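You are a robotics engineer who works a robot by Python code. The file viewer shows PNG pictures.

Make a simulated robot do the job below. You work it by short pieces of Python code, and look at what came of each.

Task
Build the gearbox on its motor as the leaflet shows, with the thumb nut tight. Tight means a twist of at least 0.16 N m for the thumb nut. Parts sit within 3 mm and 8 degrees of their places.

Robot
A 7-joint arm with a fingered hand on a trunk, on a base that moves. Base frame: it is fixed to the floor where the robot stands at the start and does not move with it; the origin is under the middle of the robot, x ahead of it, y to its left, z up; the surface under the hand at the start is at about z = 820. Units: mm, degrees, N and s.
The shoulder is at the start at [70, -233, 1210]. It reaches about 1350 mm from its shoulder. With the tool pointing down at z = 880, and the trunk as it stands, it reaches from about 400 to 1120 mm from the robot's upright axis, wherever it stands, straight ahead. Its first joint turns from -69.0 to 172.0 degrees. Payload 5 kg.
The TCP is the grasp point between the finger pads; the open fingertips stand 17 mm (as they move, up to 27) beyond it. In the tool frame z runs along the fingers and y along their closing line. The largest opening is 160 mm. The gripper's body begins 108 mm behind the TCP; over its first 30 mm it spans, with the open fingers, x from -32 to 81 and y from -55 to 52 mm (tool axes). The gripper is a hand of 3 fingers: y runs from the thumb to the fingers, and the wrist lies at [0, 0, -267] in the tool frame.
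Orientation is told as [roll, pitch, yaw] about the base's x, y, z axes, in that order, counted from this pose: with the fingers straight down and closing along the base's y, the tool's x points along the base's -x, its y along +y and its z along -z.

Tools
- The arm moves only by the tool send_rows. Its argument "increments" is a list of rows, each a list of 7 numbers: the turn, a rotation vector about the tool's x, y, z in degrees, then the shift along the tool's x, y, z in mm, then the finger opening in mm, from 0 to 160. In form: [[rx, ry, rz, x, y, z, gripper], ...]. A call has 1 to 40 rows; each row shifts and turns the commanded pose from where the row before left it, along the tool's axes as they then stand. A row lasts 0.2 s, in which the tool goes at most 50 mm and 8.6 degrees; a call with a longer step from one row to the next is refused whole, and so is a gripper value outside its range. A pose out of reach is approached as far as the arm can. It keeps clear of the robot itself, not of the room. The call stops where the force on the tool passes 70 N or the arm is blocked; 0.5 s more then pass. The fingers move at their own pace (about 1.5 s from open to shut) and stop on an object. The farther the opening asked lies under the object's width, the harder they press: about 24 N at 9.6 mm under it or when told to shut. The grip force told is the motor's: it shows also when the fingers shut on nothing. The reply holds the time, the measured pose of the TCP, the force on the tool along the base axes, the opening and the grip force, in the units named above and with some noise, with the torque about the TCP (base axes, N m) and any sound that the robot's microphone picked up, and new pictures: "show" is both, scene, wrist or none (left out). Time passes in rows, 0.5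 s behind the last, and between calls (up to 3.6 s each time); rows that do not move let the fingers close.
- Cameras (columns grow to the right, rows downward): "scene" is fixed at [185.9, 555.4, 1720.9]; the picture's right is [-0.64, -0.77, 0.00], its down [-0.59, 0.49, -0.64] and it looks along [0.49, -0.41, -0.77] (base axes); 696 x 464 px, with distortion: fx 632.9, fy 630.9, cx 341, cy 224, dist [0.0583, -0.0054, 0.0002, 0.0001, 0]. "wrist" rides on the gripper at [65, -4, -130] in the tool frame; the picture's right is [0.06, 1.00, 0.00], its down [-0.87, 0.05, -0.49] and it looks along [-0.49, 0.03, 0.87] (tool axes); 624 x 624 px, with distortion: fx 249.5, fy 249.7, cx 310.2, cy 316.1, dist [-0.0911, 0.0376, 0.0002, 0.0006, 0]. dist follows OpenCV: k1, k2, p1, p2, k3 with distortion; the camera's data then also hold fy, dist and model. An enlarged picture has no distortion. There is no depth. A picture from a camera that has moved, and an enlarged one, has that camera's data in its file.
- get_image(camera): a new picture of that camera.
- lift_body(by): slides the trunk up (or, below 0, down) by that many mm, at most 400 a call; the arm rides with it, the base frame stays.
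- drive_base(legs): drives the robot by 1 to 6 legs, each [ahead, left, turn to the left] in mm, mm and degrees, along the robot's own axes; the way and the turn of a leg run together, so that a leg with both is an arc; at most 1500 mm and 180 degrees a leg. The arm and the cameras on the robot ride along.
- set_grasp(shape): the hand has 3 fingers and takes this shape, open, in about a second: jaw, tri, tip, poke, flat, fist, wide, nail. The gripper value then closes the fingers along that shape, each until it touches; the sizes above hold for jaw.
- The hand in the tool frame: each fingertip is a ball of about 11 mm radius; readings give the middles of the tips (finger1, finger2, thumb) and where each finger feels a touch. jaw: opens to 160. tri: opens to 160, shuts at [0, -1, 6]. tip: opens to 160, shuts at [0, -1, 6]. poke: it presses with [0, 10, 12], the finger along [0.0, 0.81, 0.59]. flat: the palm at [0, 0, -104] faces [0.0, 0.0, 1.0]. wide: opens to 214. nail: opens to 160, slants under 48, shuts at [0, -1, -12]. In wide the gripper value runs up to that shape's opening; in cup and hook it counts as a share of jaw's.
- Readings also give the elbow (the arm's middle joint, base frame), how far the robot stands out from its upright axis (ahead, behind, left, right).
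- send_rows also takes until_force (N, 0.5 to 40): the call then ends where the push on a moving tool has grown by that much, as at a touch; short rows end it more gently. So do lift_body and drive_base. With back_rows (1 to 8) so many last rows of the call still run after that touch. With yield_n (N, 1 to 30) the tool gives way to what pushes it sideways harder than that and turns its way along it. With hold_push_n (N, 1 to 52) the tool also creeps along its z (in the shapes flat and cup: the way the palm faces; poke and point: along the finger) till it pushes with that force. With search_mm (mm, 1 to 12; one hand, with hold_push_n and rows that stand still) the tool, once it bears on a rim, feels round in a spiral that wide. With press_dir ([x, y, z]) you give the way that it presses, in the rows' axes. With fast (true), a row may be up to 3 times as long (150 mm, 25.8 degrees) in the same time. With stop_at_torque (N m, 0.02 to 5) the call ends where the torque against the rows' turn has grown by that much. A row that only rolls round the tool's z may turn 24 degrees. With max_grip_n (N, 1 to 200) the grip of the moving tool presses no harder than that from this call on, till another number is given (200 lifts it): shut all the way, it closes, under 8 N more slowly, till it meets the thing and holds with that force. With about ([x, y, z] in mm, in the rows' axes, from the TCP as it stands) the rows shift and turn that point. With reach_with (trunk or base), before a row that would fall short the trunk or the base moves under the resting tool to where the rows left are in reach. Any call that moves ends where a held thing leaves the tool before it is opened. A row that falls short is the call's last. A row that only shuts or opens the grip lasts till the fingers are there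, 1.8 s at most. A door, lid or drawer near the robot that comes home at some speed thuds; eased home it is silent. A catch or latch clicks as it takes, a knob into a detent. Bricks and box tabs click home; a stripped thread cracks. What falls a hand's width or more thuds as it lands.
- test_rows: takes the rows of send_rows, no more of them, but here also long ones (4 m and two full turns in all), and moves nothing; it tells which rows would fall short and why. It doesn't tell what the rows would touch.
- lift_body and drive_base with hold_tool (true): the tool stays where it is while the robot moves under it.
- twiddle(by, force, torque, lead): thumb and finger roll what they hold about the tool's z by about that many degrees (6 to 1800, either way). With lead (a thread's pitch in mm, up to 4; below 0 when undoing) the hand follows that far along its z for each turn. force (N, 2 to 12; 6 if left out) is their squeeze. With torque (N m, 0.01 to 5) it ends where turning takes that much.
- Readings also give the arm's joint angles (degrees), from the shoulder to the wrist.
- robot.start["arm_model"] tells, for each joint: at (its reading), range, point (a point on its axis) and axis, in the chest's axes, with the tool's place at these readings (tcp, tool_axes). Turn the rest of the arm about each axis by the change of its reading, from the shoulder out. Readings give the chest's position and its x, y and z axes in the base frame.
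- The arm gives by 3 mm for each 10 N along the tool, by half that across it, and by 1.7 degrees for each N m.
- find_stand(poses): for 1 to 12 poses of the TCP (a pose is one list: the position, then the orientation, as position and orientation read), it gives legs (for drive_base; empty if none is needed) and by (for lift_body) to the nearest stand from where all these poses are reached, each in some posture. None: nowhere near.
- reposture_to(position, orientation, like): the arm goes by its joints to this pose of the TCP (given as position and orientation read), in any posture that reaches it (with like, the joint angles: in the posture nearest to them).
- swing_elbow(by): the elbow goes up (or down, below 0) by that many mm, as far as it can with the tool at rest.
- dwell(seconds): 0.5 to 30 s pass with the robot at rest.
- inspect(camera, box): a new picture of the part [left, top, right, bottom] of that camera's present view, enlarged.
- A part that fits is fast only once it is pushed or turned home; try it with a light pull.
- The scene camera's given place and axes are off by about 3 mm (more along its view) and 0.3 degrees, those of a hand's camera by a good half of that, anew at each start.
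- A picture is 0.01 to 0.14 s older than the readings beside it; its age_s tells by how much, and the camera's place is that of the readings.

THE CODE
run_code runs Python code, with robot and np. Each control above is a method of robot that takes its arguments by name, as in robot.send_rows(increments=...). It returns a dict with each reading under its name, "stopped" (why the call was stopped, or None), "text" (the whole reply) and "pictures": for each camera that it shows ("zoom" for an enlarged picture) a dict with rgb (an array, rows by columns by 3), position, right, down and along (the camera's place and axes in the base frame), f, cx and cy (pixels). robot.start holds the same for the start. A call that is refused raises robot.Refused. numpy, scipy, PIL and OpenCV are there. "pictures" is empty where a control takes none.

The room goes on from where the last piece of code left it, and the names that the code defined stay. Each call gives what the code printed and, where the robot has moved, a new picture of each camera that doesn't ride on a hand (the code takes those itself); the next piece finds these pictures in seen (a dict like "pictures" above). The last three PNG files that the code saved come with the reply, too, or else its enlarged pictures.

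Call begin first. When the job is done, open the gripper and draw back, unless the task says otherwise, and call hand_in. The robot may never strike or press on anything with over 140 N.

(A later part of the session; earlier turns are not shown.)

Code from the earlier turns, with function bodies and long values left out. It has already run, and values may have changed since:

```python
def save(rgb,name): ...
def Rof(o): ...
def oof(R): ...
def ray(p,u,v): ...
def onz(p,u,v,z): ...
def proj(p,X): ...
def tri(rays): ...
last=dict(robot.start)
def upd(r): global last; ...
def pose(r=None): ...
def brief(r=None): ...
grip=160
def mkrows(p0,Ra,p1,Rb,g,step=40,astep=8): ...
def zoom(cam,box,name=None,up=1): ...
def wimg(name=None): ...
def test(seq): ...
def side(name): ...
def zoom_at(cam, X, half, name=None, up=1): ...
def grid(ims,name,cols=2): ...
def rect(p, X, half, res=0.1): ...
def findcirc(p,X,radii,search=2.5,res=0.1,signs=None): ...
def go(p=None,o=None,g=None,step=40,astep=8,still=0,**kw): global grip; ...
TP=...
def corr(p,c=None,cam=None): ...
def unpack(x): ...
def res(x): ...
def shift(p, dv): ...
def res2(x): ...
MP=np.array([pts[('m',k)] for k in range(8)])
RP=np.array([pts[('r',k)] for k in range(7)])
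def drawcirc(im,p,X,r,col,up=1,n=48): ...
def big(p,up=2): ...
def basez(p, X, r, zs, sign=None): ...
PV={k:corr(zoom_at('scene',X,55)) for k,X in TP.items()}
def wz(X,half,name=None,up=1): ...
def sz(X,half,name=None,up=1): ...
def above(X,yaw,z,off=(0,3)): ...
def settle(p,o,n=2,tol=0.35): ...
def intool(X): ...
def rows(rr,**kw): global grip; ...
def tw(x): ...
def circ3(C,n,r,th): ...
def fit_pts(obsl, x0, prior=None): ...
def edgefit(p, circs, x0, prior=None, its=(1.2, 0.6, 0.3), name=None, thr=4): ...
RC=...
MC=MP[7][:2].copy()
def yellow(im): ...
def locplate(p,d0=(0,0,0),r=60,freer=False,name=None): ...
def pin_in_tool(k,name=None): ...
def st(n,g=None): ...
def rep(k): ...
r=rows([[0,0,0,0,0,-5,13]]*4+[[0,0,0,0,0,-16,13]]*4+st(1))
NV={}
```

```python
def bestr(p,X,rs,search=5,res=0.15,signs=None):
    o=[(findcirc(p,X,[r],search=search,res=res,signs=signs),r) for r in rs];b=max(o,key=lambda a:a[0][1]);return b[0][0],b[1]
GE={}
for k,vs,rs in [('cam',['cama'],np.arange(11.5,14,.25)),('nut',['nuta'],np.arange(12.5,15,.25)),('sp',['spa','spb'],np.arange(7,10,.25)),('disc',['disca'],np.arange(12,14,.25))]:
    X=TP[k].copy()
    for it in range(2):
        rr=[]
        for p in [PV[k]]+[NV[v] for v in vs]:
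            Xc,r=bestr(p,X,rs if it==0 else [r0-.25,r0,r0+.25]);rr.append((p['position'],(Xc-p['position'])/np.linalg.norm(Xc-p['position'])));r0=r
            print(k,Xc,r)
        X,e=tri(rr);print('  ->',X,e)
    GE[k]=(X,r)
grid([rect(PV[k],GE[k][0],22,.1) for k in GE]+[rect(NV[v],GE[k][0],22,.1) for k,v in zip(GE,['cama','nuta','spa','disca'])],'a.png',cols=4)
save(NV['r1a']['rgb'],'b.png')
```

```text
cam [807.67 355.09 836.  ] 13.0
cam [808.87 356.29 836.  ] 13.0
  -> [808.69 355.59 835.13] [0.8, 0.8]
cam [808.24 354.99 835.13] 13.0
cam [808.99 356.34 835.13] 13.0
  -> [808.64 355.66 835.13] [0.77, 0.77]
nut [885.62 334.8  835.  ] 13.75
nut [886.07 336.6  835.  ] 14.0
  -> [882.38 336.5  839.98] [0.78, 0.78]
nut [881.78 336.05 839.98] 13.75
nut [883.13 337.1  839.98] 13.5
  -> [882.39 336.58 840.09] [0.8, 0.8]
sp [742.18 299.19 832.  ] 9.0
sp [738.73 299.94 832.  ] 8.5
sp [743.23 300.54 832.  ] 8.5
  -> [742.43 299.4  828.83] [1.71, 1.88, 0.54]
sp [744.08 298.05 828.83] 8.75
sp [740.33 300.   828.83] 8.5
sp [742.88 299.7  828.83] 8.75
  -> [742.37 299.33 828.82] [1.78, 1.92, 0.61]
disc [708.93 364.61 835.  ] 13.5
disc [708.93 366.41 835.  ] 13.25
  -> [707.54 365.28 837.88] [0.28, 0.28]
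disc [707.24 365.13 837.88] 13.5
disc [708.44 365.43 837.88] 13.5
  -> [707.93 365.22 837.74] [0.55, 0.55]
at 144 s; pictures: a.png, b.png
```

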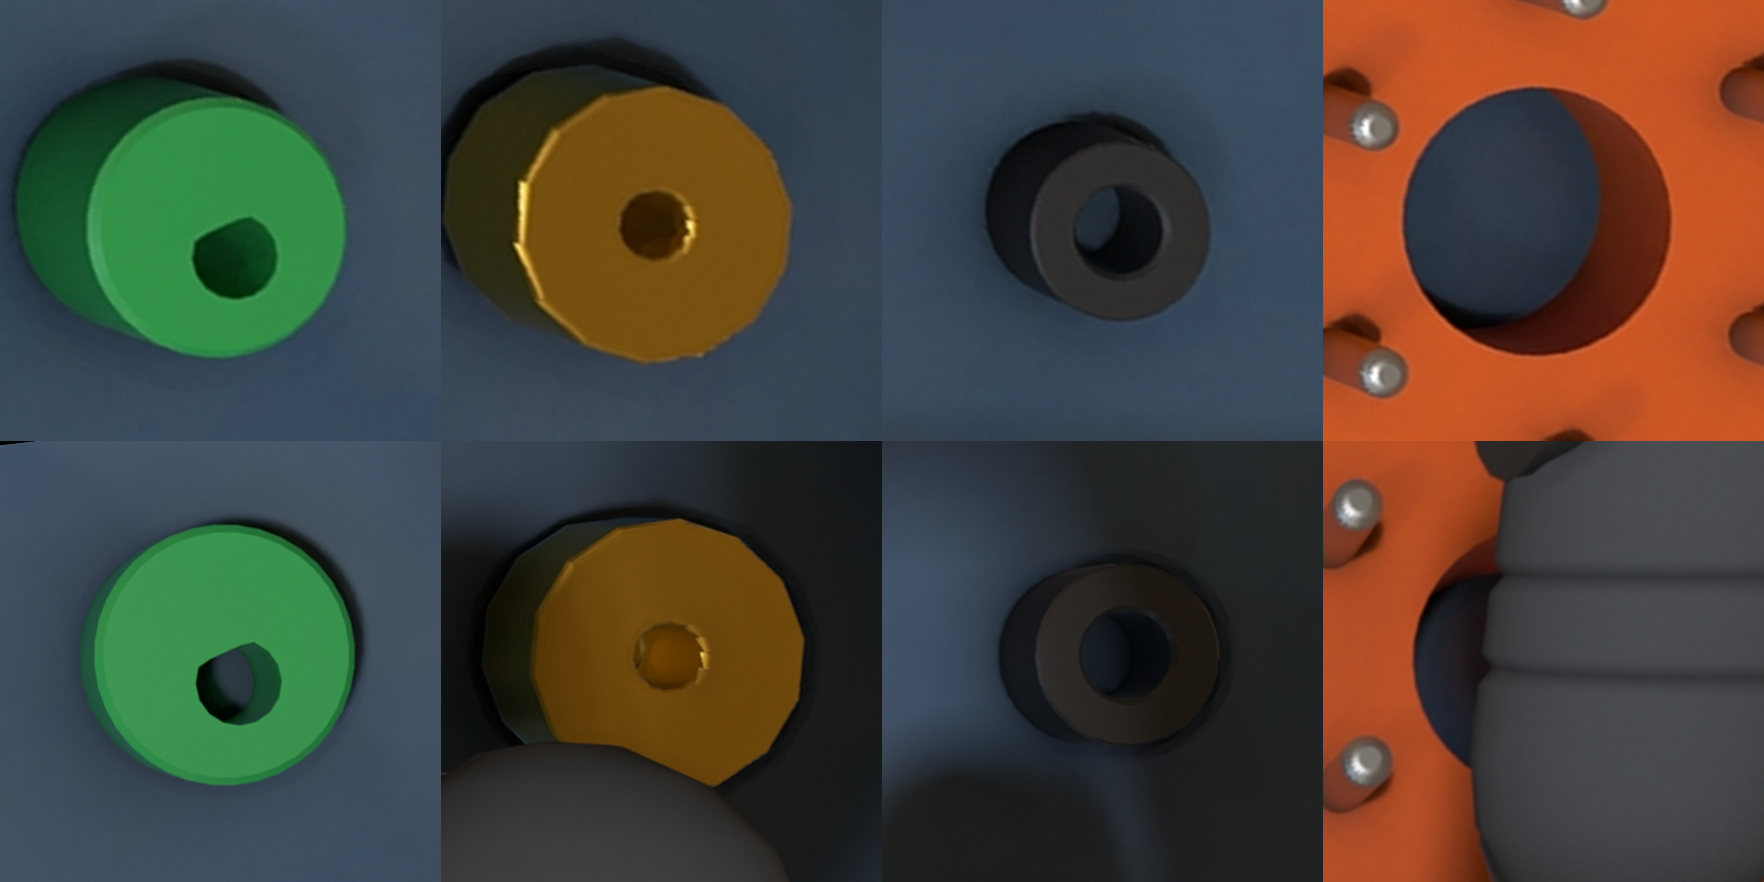

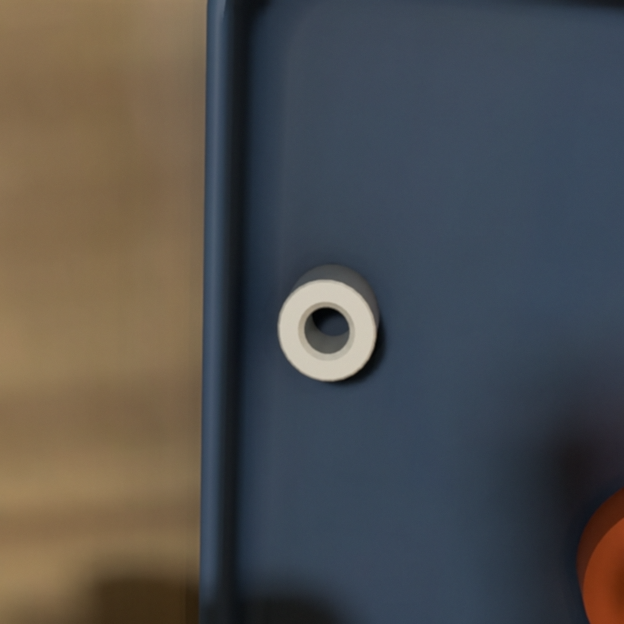

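```python
FL=824.3
TP['cam']=np.r_[onz(PV['cam'],*proj(PV['cam'],[807.67,355.09,836])[0],836.5)]+[.3,.4,0]
TP['nut']=np.array([885.9,335.4,834.5]);TP['sp']=np.array([742.3,299.6,832.2]);TP['disc']=np.array([708.2,365.2,836.5]);TP['out']=np.array([868.5,452.8,830.])
OB={('r',k):(RP[k][:2].copy(),7,838.5) for k in range(7) if k!=2}
OB.update(cam=(TP['cam'][:2],13,836.5),nut=(TP['nut'][:2],14,834.5),sp=(TP['sp'][:2],9,832.3),disc=(TP['disc'][:2],40,836.5),dpins=(TP['disc'][:2],28,846),out=(TP['out'][:2],40,831),hub=(TP['out'][:2],13,846))
def px2w(u,v): return np.array([780+(u-475)*.4,400+(475-v)*.4])
TC=[px2w(113,160),px2w(880,184),px2w(857,826),px2w(92,800)]  # inner rim corners
print(TC)
def spheres(g):
    out=[]
    def seg(a,b,r0,r1):
        for t in np.linspace(0,1,9): out.append([*(np.array(a)*(1-t)+np.array(b)*t),r0*(1-t)+r1*t])
    for x in(-15,15):
        y=g/2+10;seg([x,y,-12.5],[x,y+28,-20],11,12);seg([x,y+28,-20],[x,y+50,-56],12,12)
    y=-g/2-12;seg([0,y,-13],[0,y-23,-20.5],11.5,13);seg([0,y-23,-20.5],[0,y-47,-56],13,14)
    return np.array(out)
def clear(X,yaw,g,skip,off=(0,4),z=FL-0.5):
    s=spheres(g);P=above(X,yaw,z,off);C=P+s[:,:3]@Rof([0,0,yaw]).T;best=(99,None)
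    for k,(c,r,top) in OB.items():
        if k in skip: continue
        dh=np.maximum(np.linalg.norm(C[:,:2]-c,axis=1)-r,0);dz=np.maximum(C[:,2]-top,0);m=(np.hypot(dh,dz)-s[:,3]).min()
        if m<best[0]:best=(m,k)
    for i in range(4):
        a,b=TC[i],TC[(i+1)%4];t=(b-a)/np.linalg.norm(b-a);n=np.array([t[1],-t[0]]);dd=(C[:,:2]-a)@n
        dh=np.maximum(np.abs(dd+1.75)-1.75,0);dz=np.maximum(C[:,2]-838.5,0);m=(np.hypot(dh,dz)-s[:,3]).min()
        if m<best[0]:best=(m,'rim%d'%i)
    return round(best[0],1),best[1]
def bestyaw(X,g,skip,off=(0,4),n=5,rng=range(-75,250,5)):
    o=sorted([(clear(X,y,g,skip,off),y) for y in rng],key=lambda a:-a[0][0]);return [(y,float(c[0]),c[1]) for c,y in o[:n]]
for k in(0,1,3,4,5,6): print(k,bestyaw(RP[k],13,[('r',k)]))
```

```text
[array([635.2, 526. ]), array([942. , 516.4]), array([932.8, 259.6]), array([626.8, 270. ])]
0 [(-15, -3.2, 'rim3'), (190, -3.5, 'rim3'), (195, -4.4, 'rim3'), (-10, -4.5, 'rim3'), (185, -4.8, 'rim3')]
1 [(-75, -6.9, 'rim2'), (75, -7.0, 'rim2'), (70, -7.4, 'rim2'), (-5, -8.3, 'rim2'), (0, -8.3, 'rim2')]
3 [(145, 8.6, 'rim0'), (140, 7.5, 'out'), (150, 6.7, 'rim0'), (0, 6.5, 'out'), (5, 6.0, 'rim0')]
4 [(55, 2.4, 'sp'), (95, 2.3, 'sp'), (100, 1.3, 'sp'), (-65, 1.1, 'cam'), (50, 1.0, 'rim2')]
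5 [(-15, 1.0, 'out'), (-10, 0.9, 'out'), (-20, 0.5, 'out'), (-5, 0.5, 'out'), (-25, 0.2, 'out')]
6 [(10, -3.4, 'rim1'), (15, -4.4, 'rim1'), (5, -4.7, 'rim1'), (160, -5.7, 'nut'), (175, -5.7, 'rim1')]
at 144 s; pictures: none, as the robot has not moved
```

```python
def hover(X,yaw,z,g,off=(0,4),zs=985):
    P,R=pose()
    if P[2]<zs-3: go([P[0],P[1],zs],None,step=25)
    # turn the short way that stays inside the joint range, in two legs
    y0=oof(pose()[1])[2]
    if y0<-100: y0+=360
    T=above(X,yaw,zs,off);P,_=pose();n=int(max(1,np.ceil(abs(yaw-y0)/100)))
    for i in range(1,n+1): go(P+(T-P)*i/n,[0,0,y0+(yaw-y0)*i/n],g=g,step=35)
    go(above(X,yaw,z,off),[0,0,yaw],step=20,still=2,until_force=None) if False else go(above(X,yaw,z,off),[0,0,yaw],step=20,still=2)
def see_circle(X,r,half=30,search=5,name=None,signs=[-1]):
    p=wz(X,half,name);Xc,sc=findcirc(p,X,[r],search=search,res=0.1,signs=signs);return Xc,sc
def pick(X,yaw,r=7,g=14,off=(0,4),force=4,signs=[-1],zh=None):
    hover(X,yaw,(zh or X[2]+12),g,off)
    for i in range(4):
        Xc,sc=see_circle(X,r,half=max(30,r+15),signs=signs);t=intool(Xc);e=t[:2]-off;print(' seen',t,round(sc,1))
        if np.abs(e).max()<0.8: break
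        rows([[0,0,0,e[0]*.8,e[1]*.8,0,g]]+st(2))
    dz=pose()[0][2]-830;n=int(np.ceil(dz/4))
    rr=rows([[0,0,0,0,0,dz/n,g]]*n+st(1),until_force=3)
    if rr['stopped']: print('early touch',rr.get('touch'),rr['position']);return False
    Xc,sc=see_circle(X,r,half=max(30,r+15),signs=signs);t=intool(Xc);e=t[:2]-off;print(' seen',t,round(sc,1));e=np.clip(e,-2,2)*.8
    rr=rows([[0,0,0,e[0]/2,e[1]/2,1,g]]*2+[[0,0,0,0,0,1,g]]*8,until_force=1.8);print(' touch',rr.get('touch'),rr['position'],bool(rr['stopped']))
    if rr['position'][2]>825.5: return False
    rows([[0,0,0,0,0,-0.4,g]])
    rr=rows(st(6,0),max_grip_n=force);print(' grip',rr['opening'],rr['gripper_force'],rr.get('touch'))
    rr=rows([[0,0,0,0,0,-5,0]]*4+[[0,0,0,0,0,-15,0]]*3+st(2));print(' lifted',rr['opening'],rr['gripper_force'],rr.get('touch'),rr['stopped'])
    return True
ok=pick(RP[3],2)
p2=wz(tw([0,4,-10]),22);x,e=edgefit(p2,RC,[-0.5,5,-15,0,0.05],name='a.png');print(x,e,np.degrees(np.arctan(x[3:])))
```

```text
seen [-0.15  6.93 14.99] 5.3
 seen [ 0.66  3.86 14.29] 6.4
 seen [ 0.99  2.97 -8.91] 7.2
 touch [None, [-15.1, 17.2, -1.4], [-0.4, -19.6, -0.1]] [799.9, 457.5, 823.5] True
 grip 0.0 3.9 [[7.0, 6.4, -12.7], [-7.1, 6.4, -11.7], [0.4, -1.4, -12.4]]
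 lifted 0.0 4.3 None None
[  0.29   5.53 -14.99  -0.18   0.36] 0.07991576263786958 [-9.94 19.62]
at 157 s; pictures: scene, a.png
```

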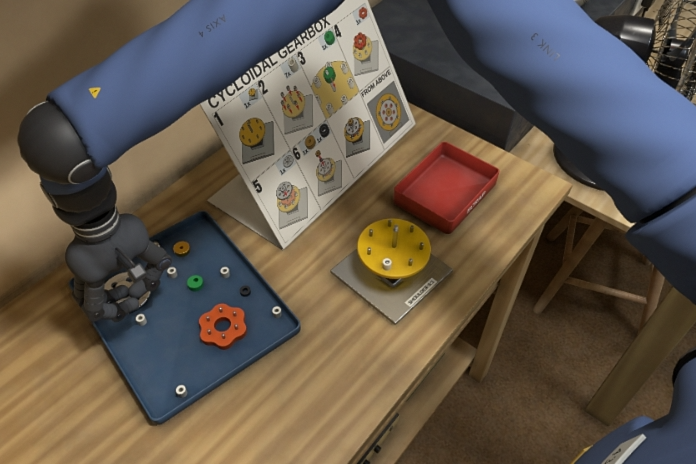

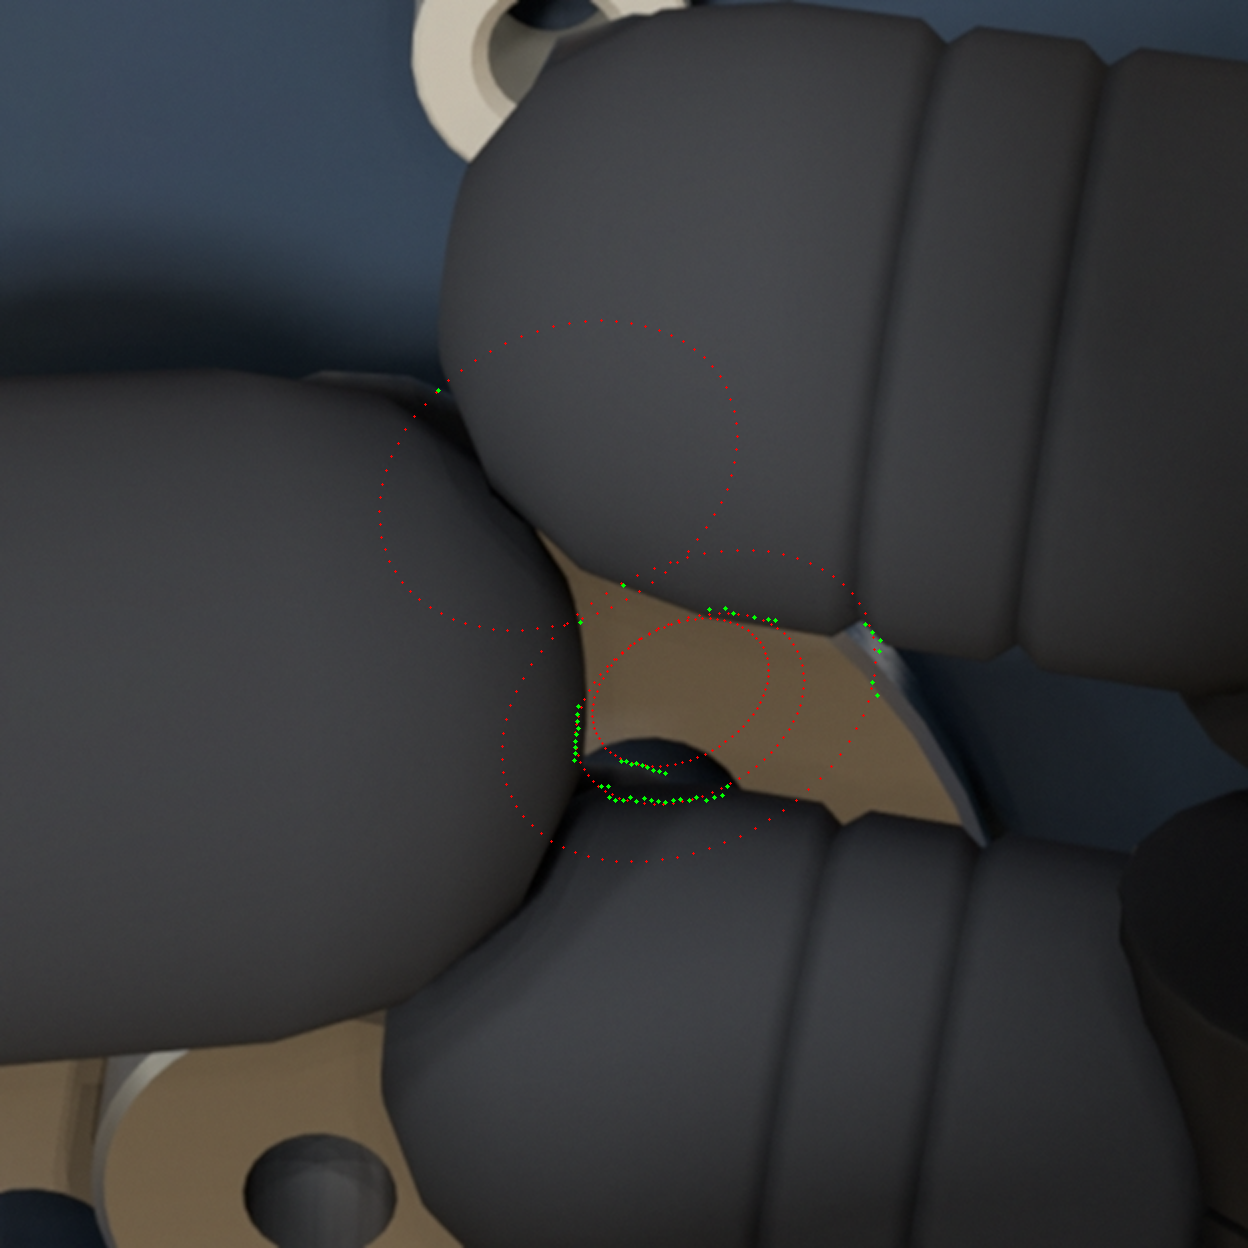

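```python
rows(st(3,14))
X=RP[3].copy();go(above(X,2,860,(0,4)),[0,0,2],step=15,still=2)
Xc,sc=see_circle(X,7,search=8,name='a.png');print(Xc,X,sc)
```

```text
[799.91 459.13 838.61] [800.71 461.03 838.61] 6.448142415947384
at 159 s; pictures: scene, a.png
```

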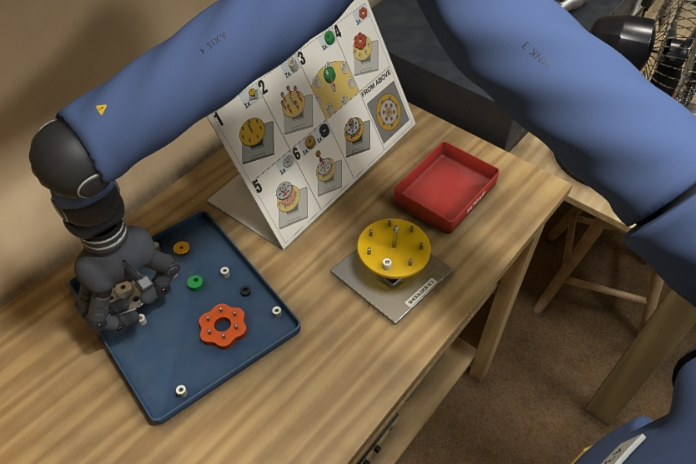

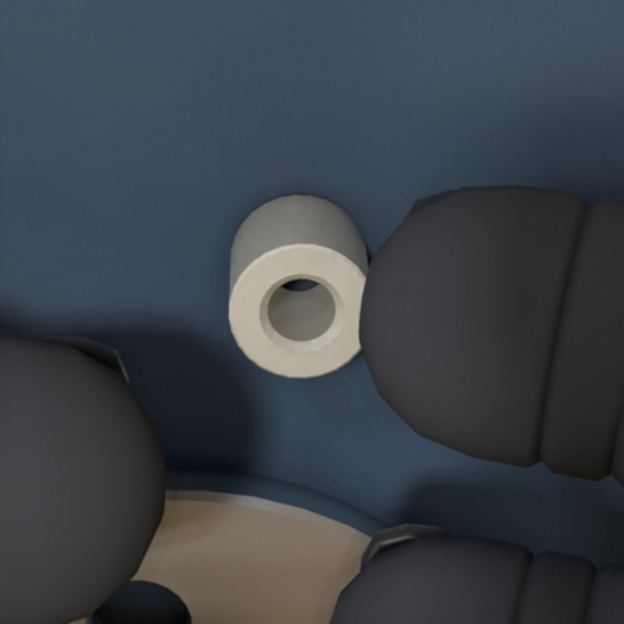

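```python
RP[3]=Xc
def down_on(X,yaw,r=7,g=14,off=(0,4),signs=[-1],zh=None,zs=985):
    hover(X,yaw,(zh or X[2]+12),g,off,zs)
    for i in range(4):
        Xc,sc=see_circle(X,r,half=max(30,r+15),signs=signs);t=intool(Xc);e=t[:2]-off;print(' seen',t,round(sc,1))
        if np.abs(e).max()<0.8: break
        rows([[0,0,0,e[0]*.8,e[1]*.8,0,g]]+st(2))
    dz=pose()[0][2]-830;n=int(np.ceil(dz/4))
    rr=rows([[0,0,0,0,0,dz/n,g]]*n+st(1),until_force=3)
    if rr['stopped']: print('early touch',rr.get('touch'),rr['position']);return False
    Xc,sc=see_circle(X,r,half=max(30,r+15),signs=signs);t=intool(Xc);e=t[:2]-off;print(' seen',t,round(sc,1));e=np.clip(e,-2,2)*.8
    rr=rows([[0,0,0,e[0]/2,e[1]/2,1,g]]*2+[[0,0,0,0,0,1,g]]*8,until_force=1.8);print(' touch',rr.get('touch'),rr['position'],bool(rr['stopped']))
    return rr['position'][2]<825.8
def gi(): print(' open',last['opening'],'gf',last['gripper_force'],'tips',last['fingertips'],'touch',last.get('touch'),'F',last.get('mean force'))
print(down_on(RP[3],2,zs=860,off=(0,3.5)))
ims=[]
for g in (8,4,1):
    rows(st(4,g),max_grip_n=8);gi();ims.append(wz(tw([0,4,-10]),22)['rgb'])
grid(ims,'a.png',3)
```

```text
seen [-2.23  3.36 11.99] 6.5
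 seen [-3.    2.73 11.49] 6.5
 seen [ 1.44  4.28 12.99] 5.4
 seen [ 0.96  3.77 12.69] 6.1
 seen [ 0.73  4.76 -7.61] 7.6
 touch [[15.0, 17.2, -1.2], [-15.2, 17.5, -1.4], None] [799.4, 456.9, 822.3] True
True
 open 5.6 gf 7.9 tips [[15.1, 12.9, -12.7], [-15.3, 12.0, -12.6], [0.1, -12.9, -14.0]] touch [None, None, [0.6, -1.5, -14.2]] F [0.32, -0.3, 0.95]
 open 3.5 gf 0.0 tips [[14.7, 11.9, -11.8], [-15.3, 11.5, -12.1], [-0.3, -13.7, -12.9]] touch [[14.3, 11.5, -2.6], None, [0.0, -14.1, -1.2]] F [0.04, 0.05, 0.29]
 open 0.0 gf 8.1 tips [[15.2, 8.8, -12.1], [-14.9, 8.4, -12.8], [0.1, -9.0, -13.9]] touch [[6.6, 6.7, -12.2], [-5.8, 8.0, -12.7], [1.7, 0.3, -13.5]] F [-0.02, 0.04, 0.81]
at 172 s; pictures: scene, a.png
```

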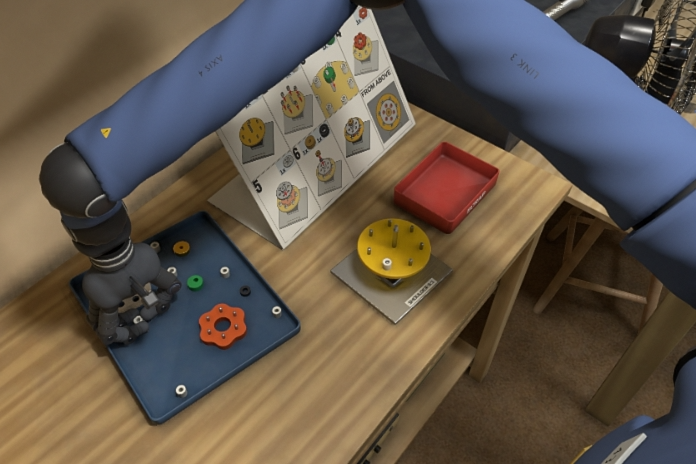

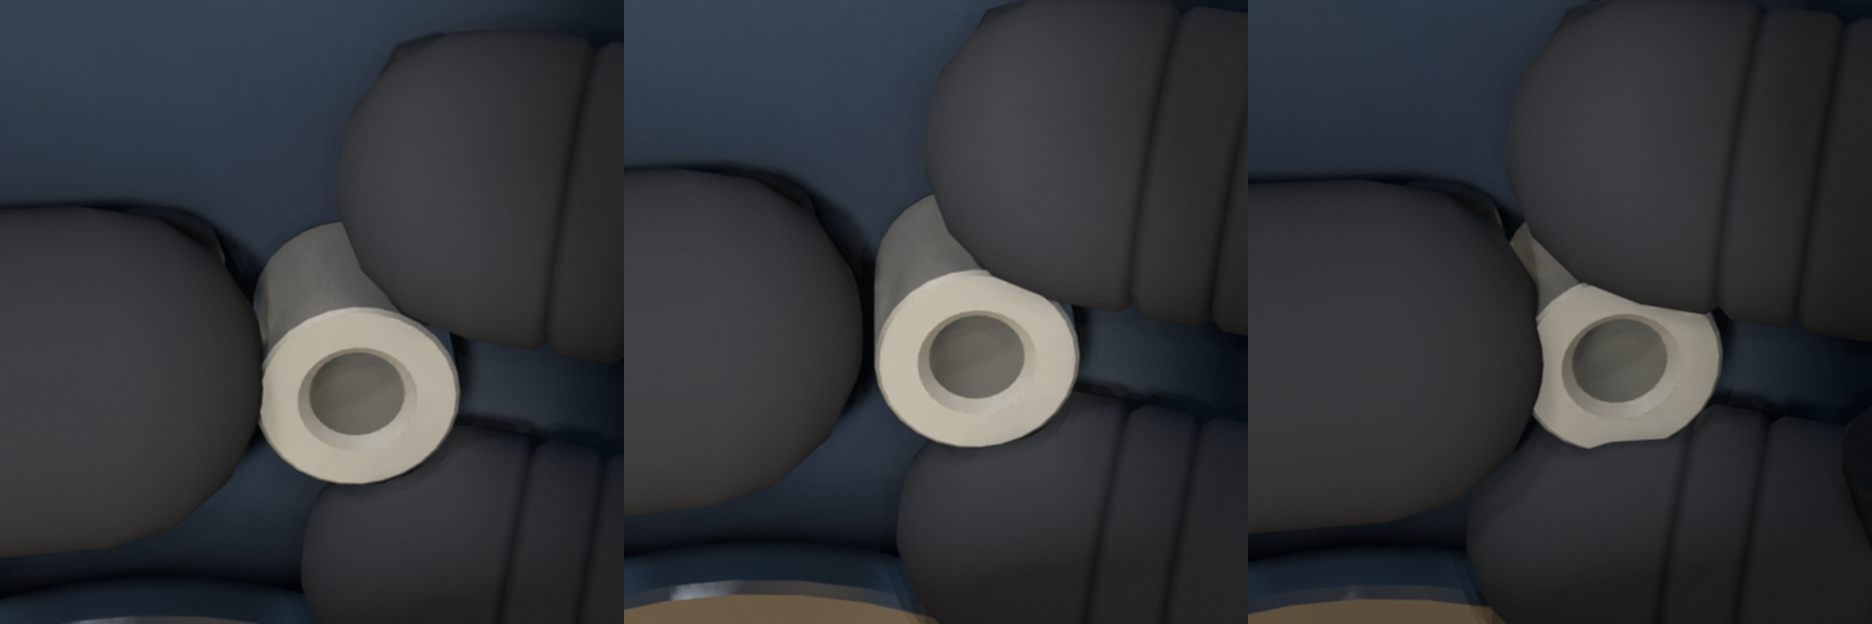

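```python
rows([[0,0,0,0,0,-3,1]]*4+st(2));gi();ims=[wz(tw([0,4,-10]),22)['rgb']]
rows([[0,0,0,0,0,-10,1]]*4+st(5));gi();p2=wz(tw([0,4,-10]),22);ims.append(p2['rgb'])
grid(ims,'a.png',2)
x,e=edgefit(p2,RC,[-0.5,6.5,-15,0,0.1],name='b.png');print(x,e,np.degrees(np.arctan(x[3:])))
```

```text
open 0.0 gf 8.0 tips [[15.2, 8.8, -12.1], [-14.9, 8.4, -12.8], [0.1, -9.0, -13.9]] touch [[7.1, 7.0, -13.1], [-5.8, 7.3, -12.4], [1.7, -0.3, -12.8]] F [0.09, -0.05, -0.05]
 open 0.0 gf 8.2 tips [[15.2, 8.8, -12.1], [-14.9, 8.4, -12.8], [0.1, -9.0, -13.9]] touch [[6.8, 6.9, -12.5], [-5.0, 8.1, -12.7], [1.6, 1.4, -13.5]] F [0.01, -0.05, 0.01]
[ -0.22   6.93 -13.54   0.06   0.11] 0.019634424080343462 [3.16 6.07]
at 175 s; pictures: scene, a.png, b.png
```

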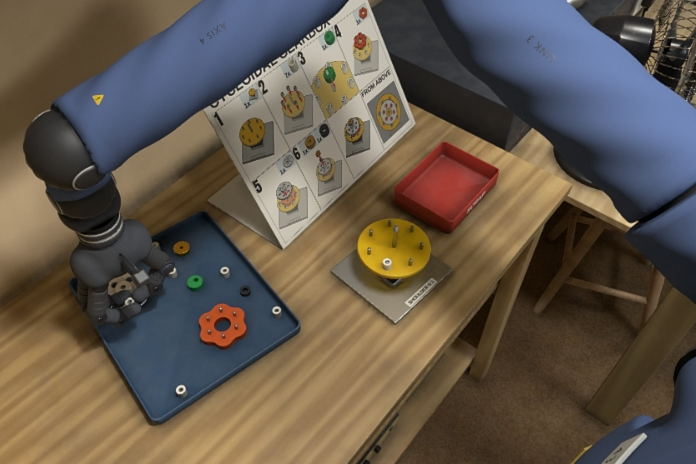

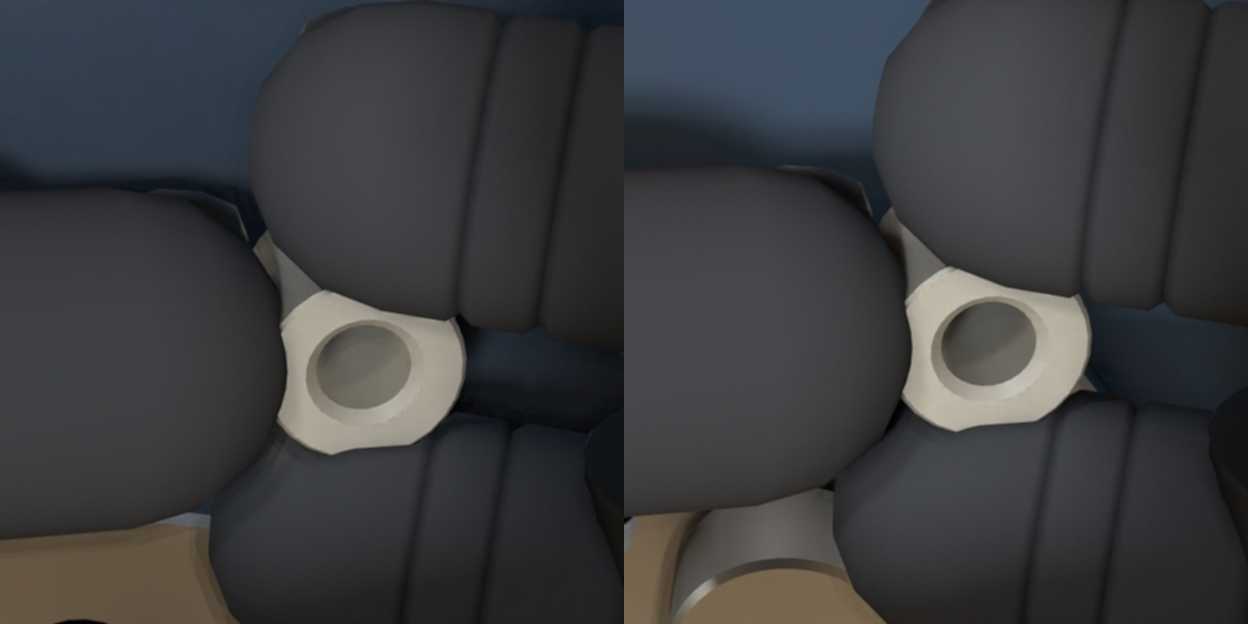

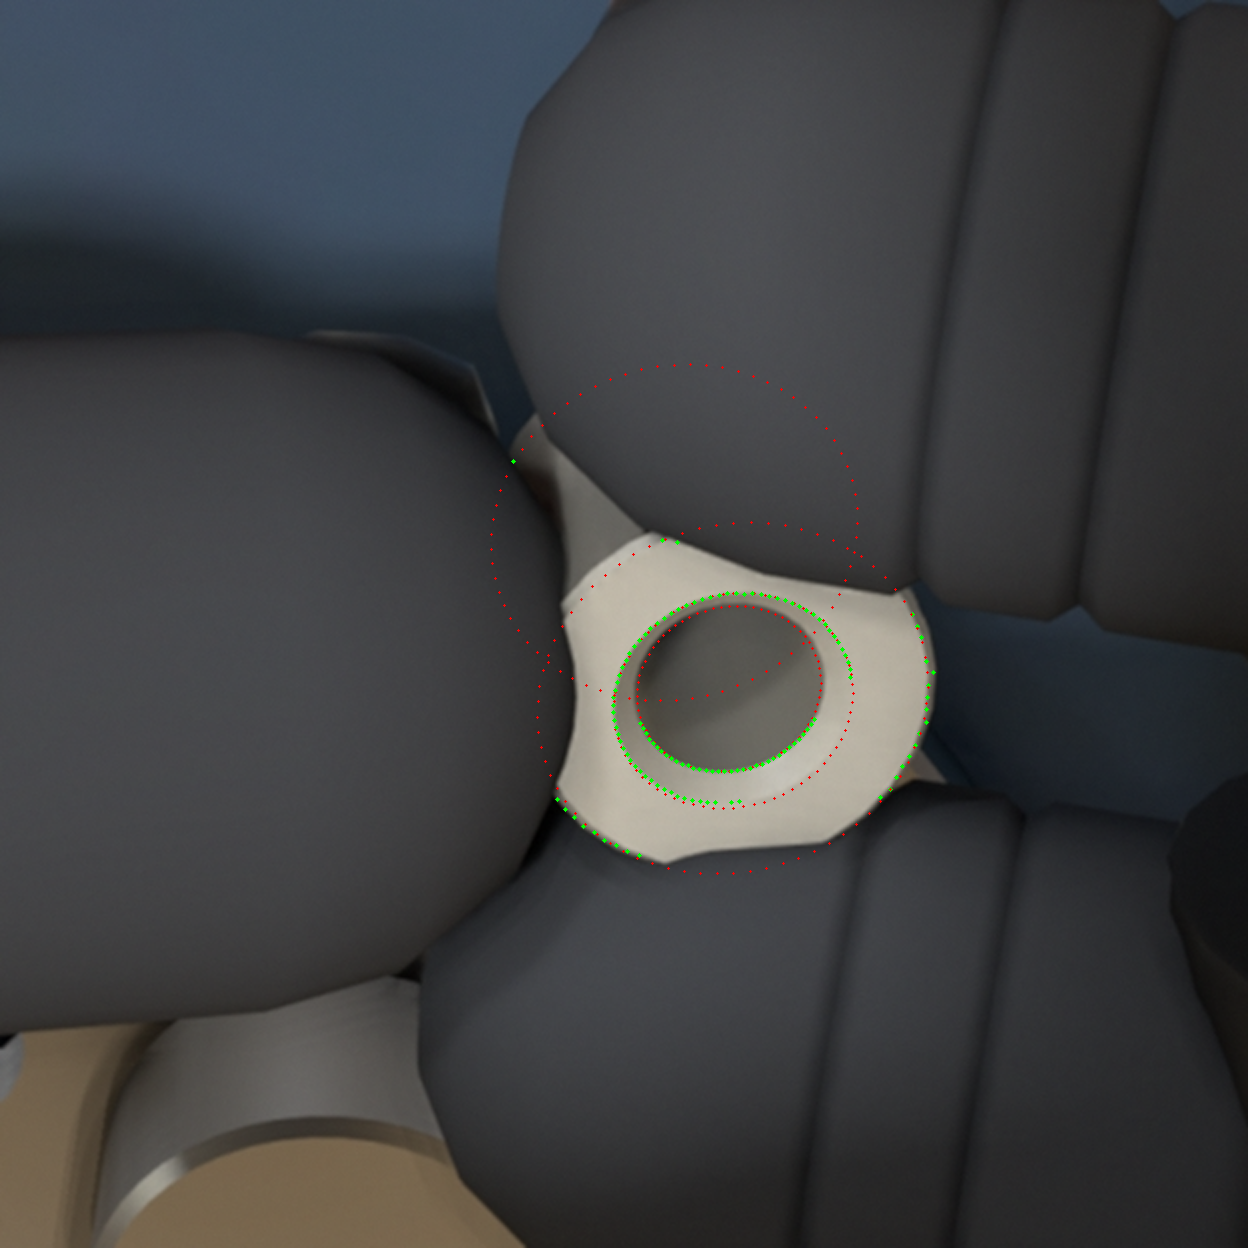

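```python
CAMT=None
def held_roller(name=None,x0=(0,6,-15,0,0.1)):
    p=wz(tw([0,4,-10]),22)
    P,R=p['tool'];Xc,sc=findcirc(p,P+R@np.array(x0[:3]),[4.2],search=3,res=.1,signs=[1]);t=R.T@(Xc-P)
    x,e=edgefit(p,RC,[*t,0,x0[4]],prior=lambda x:np.array([(x[2]+15)/.3,x[3]/.03]),name=name)
    foot=x[:3]-14*np.array([x[3]*.3,x[4],-1]);print(' held',x,round(e,3),'foot',foot);return foot
def servo_pin(k,foot,gap,tol=0.5,n=8):
    for i in range(n):
        t,d=pin_in_tool(k);e=t-foot;dz=e[2]-gap;print('  e',e,d[1:])
        if np.abs(e[:2]).max()<tol and abs(dz)<1.3: return e
        gn=0.9 if np.abs(e[:2]).max()>2 else 0.65
        m=int(max(1,np.ceil(abs(dz)/3)))
        rr=rows([[0,0,0,e[0]*gn/m,e[1]*gn/m,dz*.85/m,grip]]*m+st(2),until_force=2.5)
        if rr['stopped']: print('  touch!',rr.get('touch'));return None
    return e
def place(k,yaw,foot):
    hover(MP[k],yaw,935,grip,foot[:2])
    e=servo_pin(k,foot,8,tol=1.2)
    e=servo_pin(k,foot,2.2)
    if e is None: return False
    n=int(round(e[2]+5))
    rr=rows([[0,0,0,0,0,1,grip]]*n+st(2),until_force=2.0);t,d=pin_in_tool(k);print('  in',t-foot,rr.get('mean force'),rr['stopped'],rr.get('touch'))
    wz(tw([0,4,-10]),22,'a.png')
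    return not rr['stopped']
def finish(k,foot):
    t,d=pin_in_tool(k);e=t-foot;n=int(max(0,round(e[2]+9.5)))
    rr=rows([[0,0,0,0,0,1,grip]]*n+st(2),until_force=2.0);t,d=pin_in_tool(k);print('  in',t-foot,rr.get('mean force'),rr['stopped'])
    rows(st(4,12));gi();wz(tw([0,4,-10]),22,'b.png')
    rr=rows([[0,0,0,0,0,-5,12]]*4+[[0,0,0,0,0,-16,12]]*4+st(1));brief()
foot=held_roller()
ok=place(0,54.7,foot);print(ok)
```

```text
held [ -0.26   6.94 -13.48   0.06   0.11] 0.023 foot [-0.49  5.46  0.52]
  e [ 0.67  0.78 22.21] (120, 0.106)
  e [-0.58 -0.51 10.66] (118, 0.125)
  e [-1.28  1.68  8.27] (117, 0.104)
  e [0.51 1.43 8.61] (118, 0.113)
  e [0.9  0.65 7.12] (117, 0.1)
  e [0.87 0.68 7.11] (117, 0.104)
  e [-1.48 -1.55  4.54] (118, 0.102)
  e [2.67 0.51 2.27] (117, 0.095)
  e [-1.93  0.72  0.96] (114, 0.114)
  e [-0.34 -1.44  2.8 ] (118, 0.119)
  e [-0.15 -0.9   2.44] (115, 0.095)
  e [ 0.69 -0.76  1.88] (115, 0.106)
  e [-1.21  0.73  2.79] (116, 0.115)
  in [ 1.17  0.58 -7.81] [-0.01, 0.29, -0.57] None [[6.9, 6.6, -12.1], [-6.8, 9.8, -11.8], [1.0, 0.4, -13.1]]
True
at 194 s; pictures: scene, a.png
```

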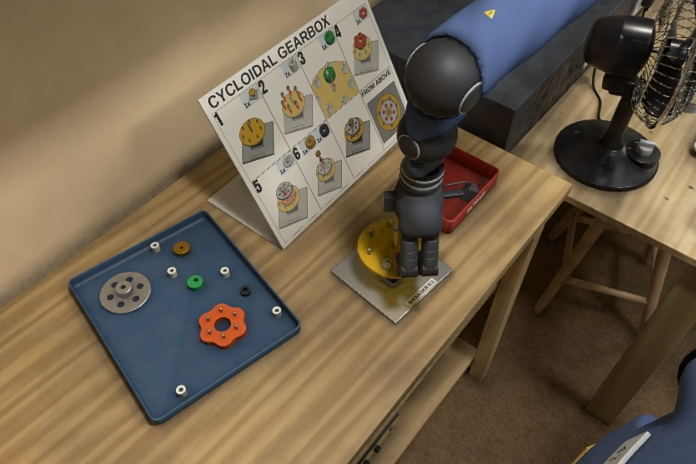

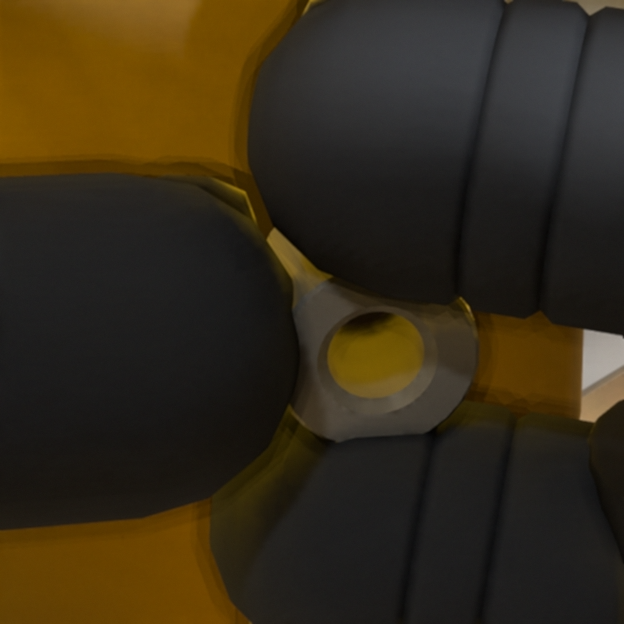

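```python
finish(0,foot)
del OB[('r',3)]
print(bestyaw(RP[4],12,[('r',4)]),bestyaw(RP[5],12,[('r',5)]))
print(down_on(RP[4],55,g=13,off=(0,4)))
wz(tw([0,4,-10]),60,'a.png')
```

```text
in [-0.36  1.56 -8.4 ] [0.25, 0.7, 0.45] None
 open 13.2 gf 0.0 tips [[14.6, 16.9, -12.5], [-14.7, 16.8, -11.4], [-0.1, -18.1, -12.8]] touch None F [0.38, 0.32, 0.0]
t 199.2 pos [576.3, 86.7, 986.9] ori [-0.2, 0.2, 54.9] F [0.4, -1.5, -0.6] T [0.01, 0.01, -0.03] open 13.2 gf 0.0 stop None
[(55, 2.5, 'sp'), (95, 2.5, 'sp'), (100, 1.5, 'sp'), (50, 1.2, 'rim2'), (-65, 1.1, 'cam')] [(-15, 1.1, 'out'), (-10, 1.0, 'out'), (-20, 0.7, 'out'), (-5, 0.6, 'out'), (-25, 0.3, 'out')]
 seen [-1.96  3.77 10.3 ] 5.5
 seen [ 2.18  5.15 10.67] 5.0
 seen [-2.11  3.39 10.2 ] 5.4
 seen [ 2.15  3.71 11.17] 4.8
 seen [  0.03   5.05 -11.22] 6.9
 touch [None, [-14.5, 16.8, -0.3], [11.4, -52.5, -19.1]] [796.6, 304.4, 822.4] True
True
at 210 s; pictures: scene, b.png, a.png
```

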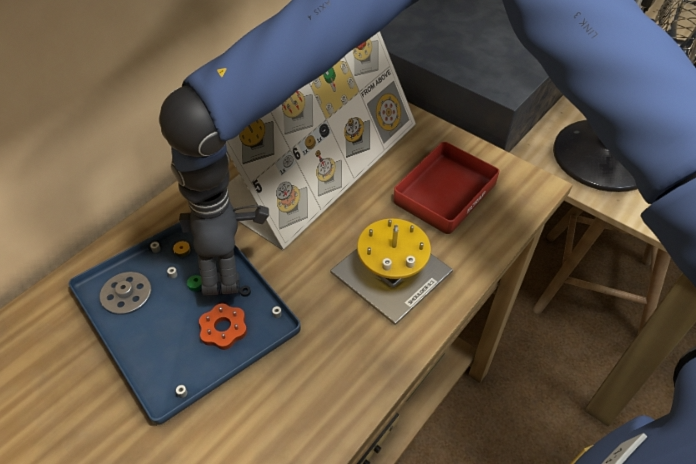

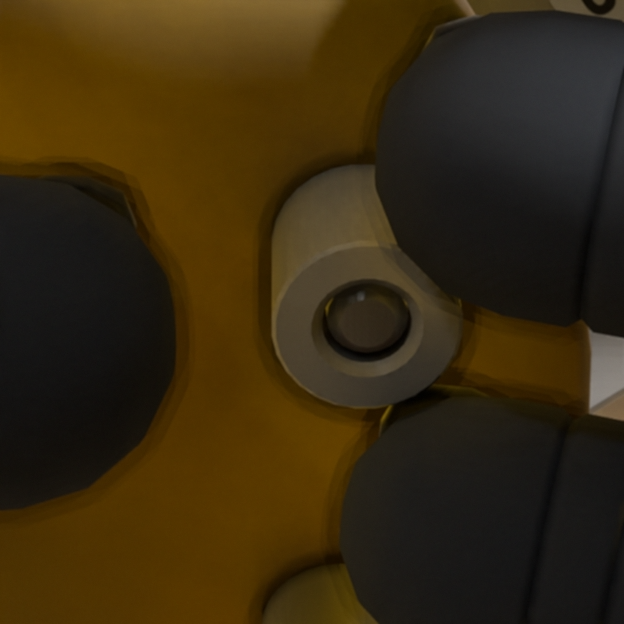

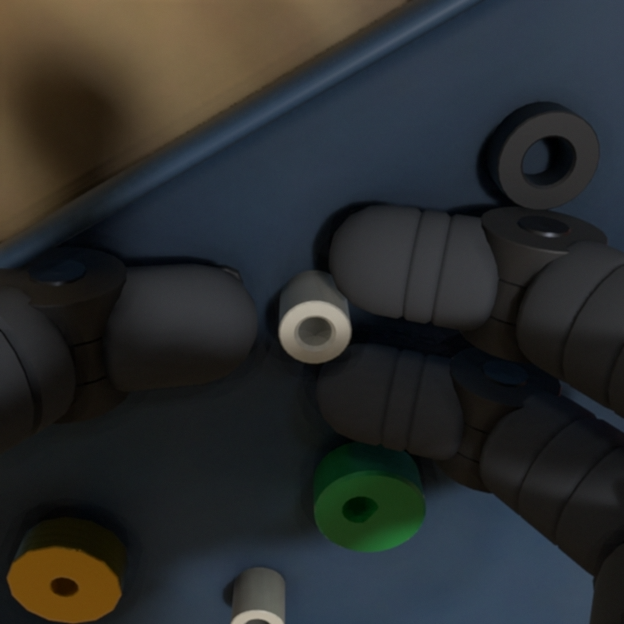

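```python
def pinch(g=1,f=8,pre=4):
    if pre is not None: rows(st(4,pre),max_grip_n=f);gi()
    rows(st(4,g),max_grip_n=f);gi()
    rows([[0,0,0,0,0,-3,g]]*4+st(1));gi()
    rows([[0,0,0,0,0,-10,g]]*4+st(2));gi()
    return last.get('touch') is not None and all(t is not None for t in last['touch'])
ok=pinch();print(ok)
foot=held_roller('a.png')
```

```text
open 6.1 gf 4.8 tips [[14.5, 13.1, -12.4], [-15.9, 11.7, -12.5], [0.3, -13.8, -13.7]] touch None F [-0.27, 0.19, 0.55]
 open 3.9 gf 3.6 tips [[14.7, 11.5, -12.2], [-15.2, 11.7, -13.3], [0.1, -12.2, -14.3]] touch [[6.2, 9.1, -12.8], [-6.1, 7.3, -13.2], [0.4, -1.9, -14.3]] F [0.03, -0.03, -0.2]
 open 2.2 gf 3.8 tips [[15.7, 10.7, -12.0], [-15.9, 11.0, -12.5], [0.1, -12.2, -14.3]] touch [[6.3, 9.2, -12.2], [-5.1, 7.6, -12.0], [-0.3, -2.4, -12.5]] F None
 open 0.0 gf 3.0 tips [[15.2, 8.9, -12.6], [-15.1, 7.6, -12.4], [-0.4, -9.4, -13.6]] touch None F [-0.29, 0.14, 0.18]
False
 held [ -2.32   6.9  -13.1   -0.02   0.16] 0.054 foot [-2.23  4.67  0.9 ]
at 215 s; pictures: scene, a.png
```

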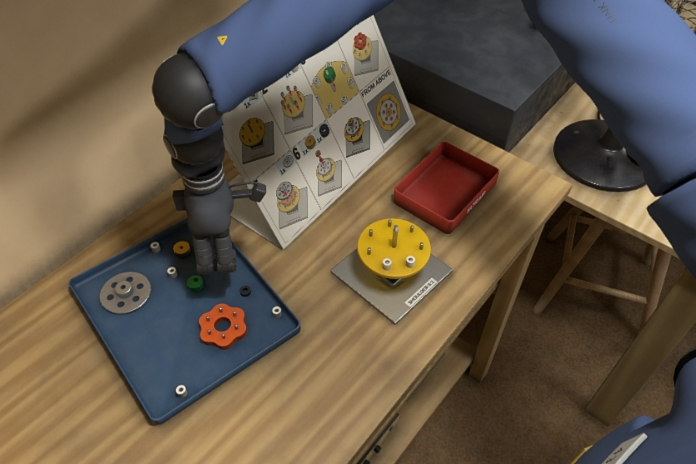

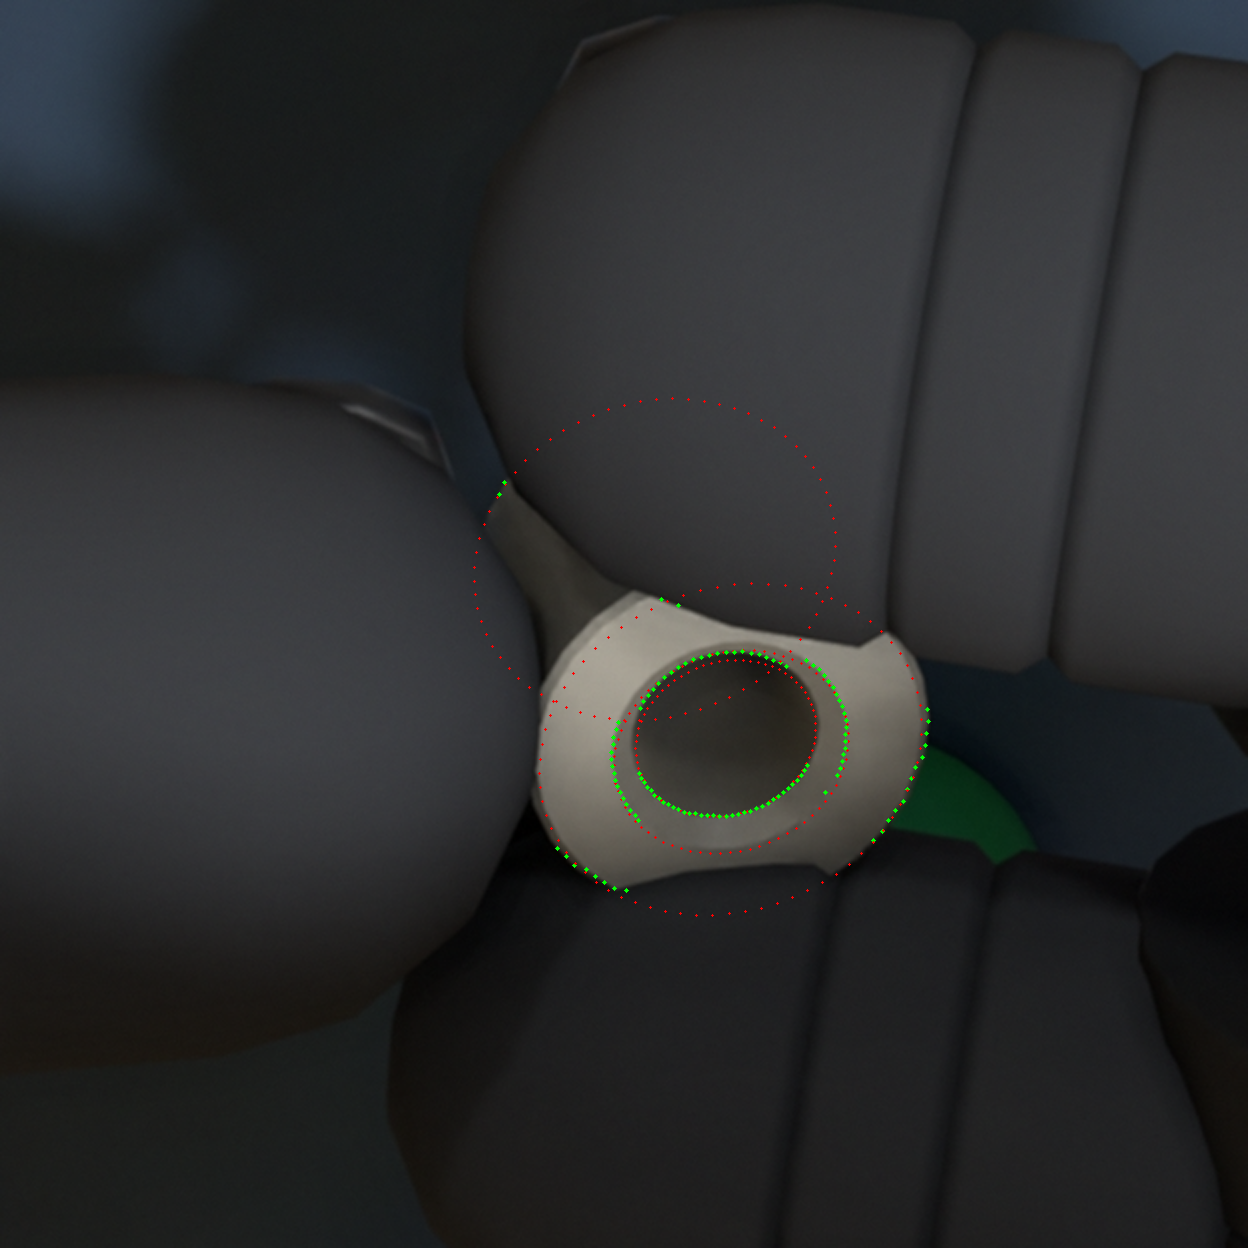

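```python
dz=pose()[0][2]-830
rows([[0,0,0,0,0,dz/10,1]]*10+st(1));gi()
rr=rows([[0,0,0,0,0,1,1]]*9+st(1),until_force=1.5);brief();gi()
ims=[wz(tw([0,4,-10]),22)['rgb']]
rows(st(4,13));gi();ims.append(wz(tw([0,4,-10]),22)['rgb']);grid(ims,'a.png')
```

```text
open 0.0 gf 3.7 tips [[15.2, 8.9, -12.6], [-15.1, 7.6, -12.4], [-0.4, -9.4, -13.6]] touch None F None
t 219.2 pos [795.8, 304.6, 822.1] ori [-0.1, -0.4, 55.0] F [-0.8, 0.6, 1.0] T [0.02, 0.01, 0.03] open 0.0 gf 3.1 stop None
 open 0.0 gf 3.1 tips [[15.2, 8.9, -12.6], [-15.1, 7.6, -12.4], [-0.4, -9.4, -13.6]] touch [[10.8, 7.9, -8.6], None, None] F None
 open 12.7 gf 0.0 tips [[15.1, 15.7, -13.3], [-15.6, 16.5, -11.4], [-0.1, -14.9, -14.6]] touch [[12.7, 17.1, -6.3], [-9.3, 17.1, -7.5], None] F [-0.23, 0.16, 2.17]
at 221 s; pictures: scene, a.png
```

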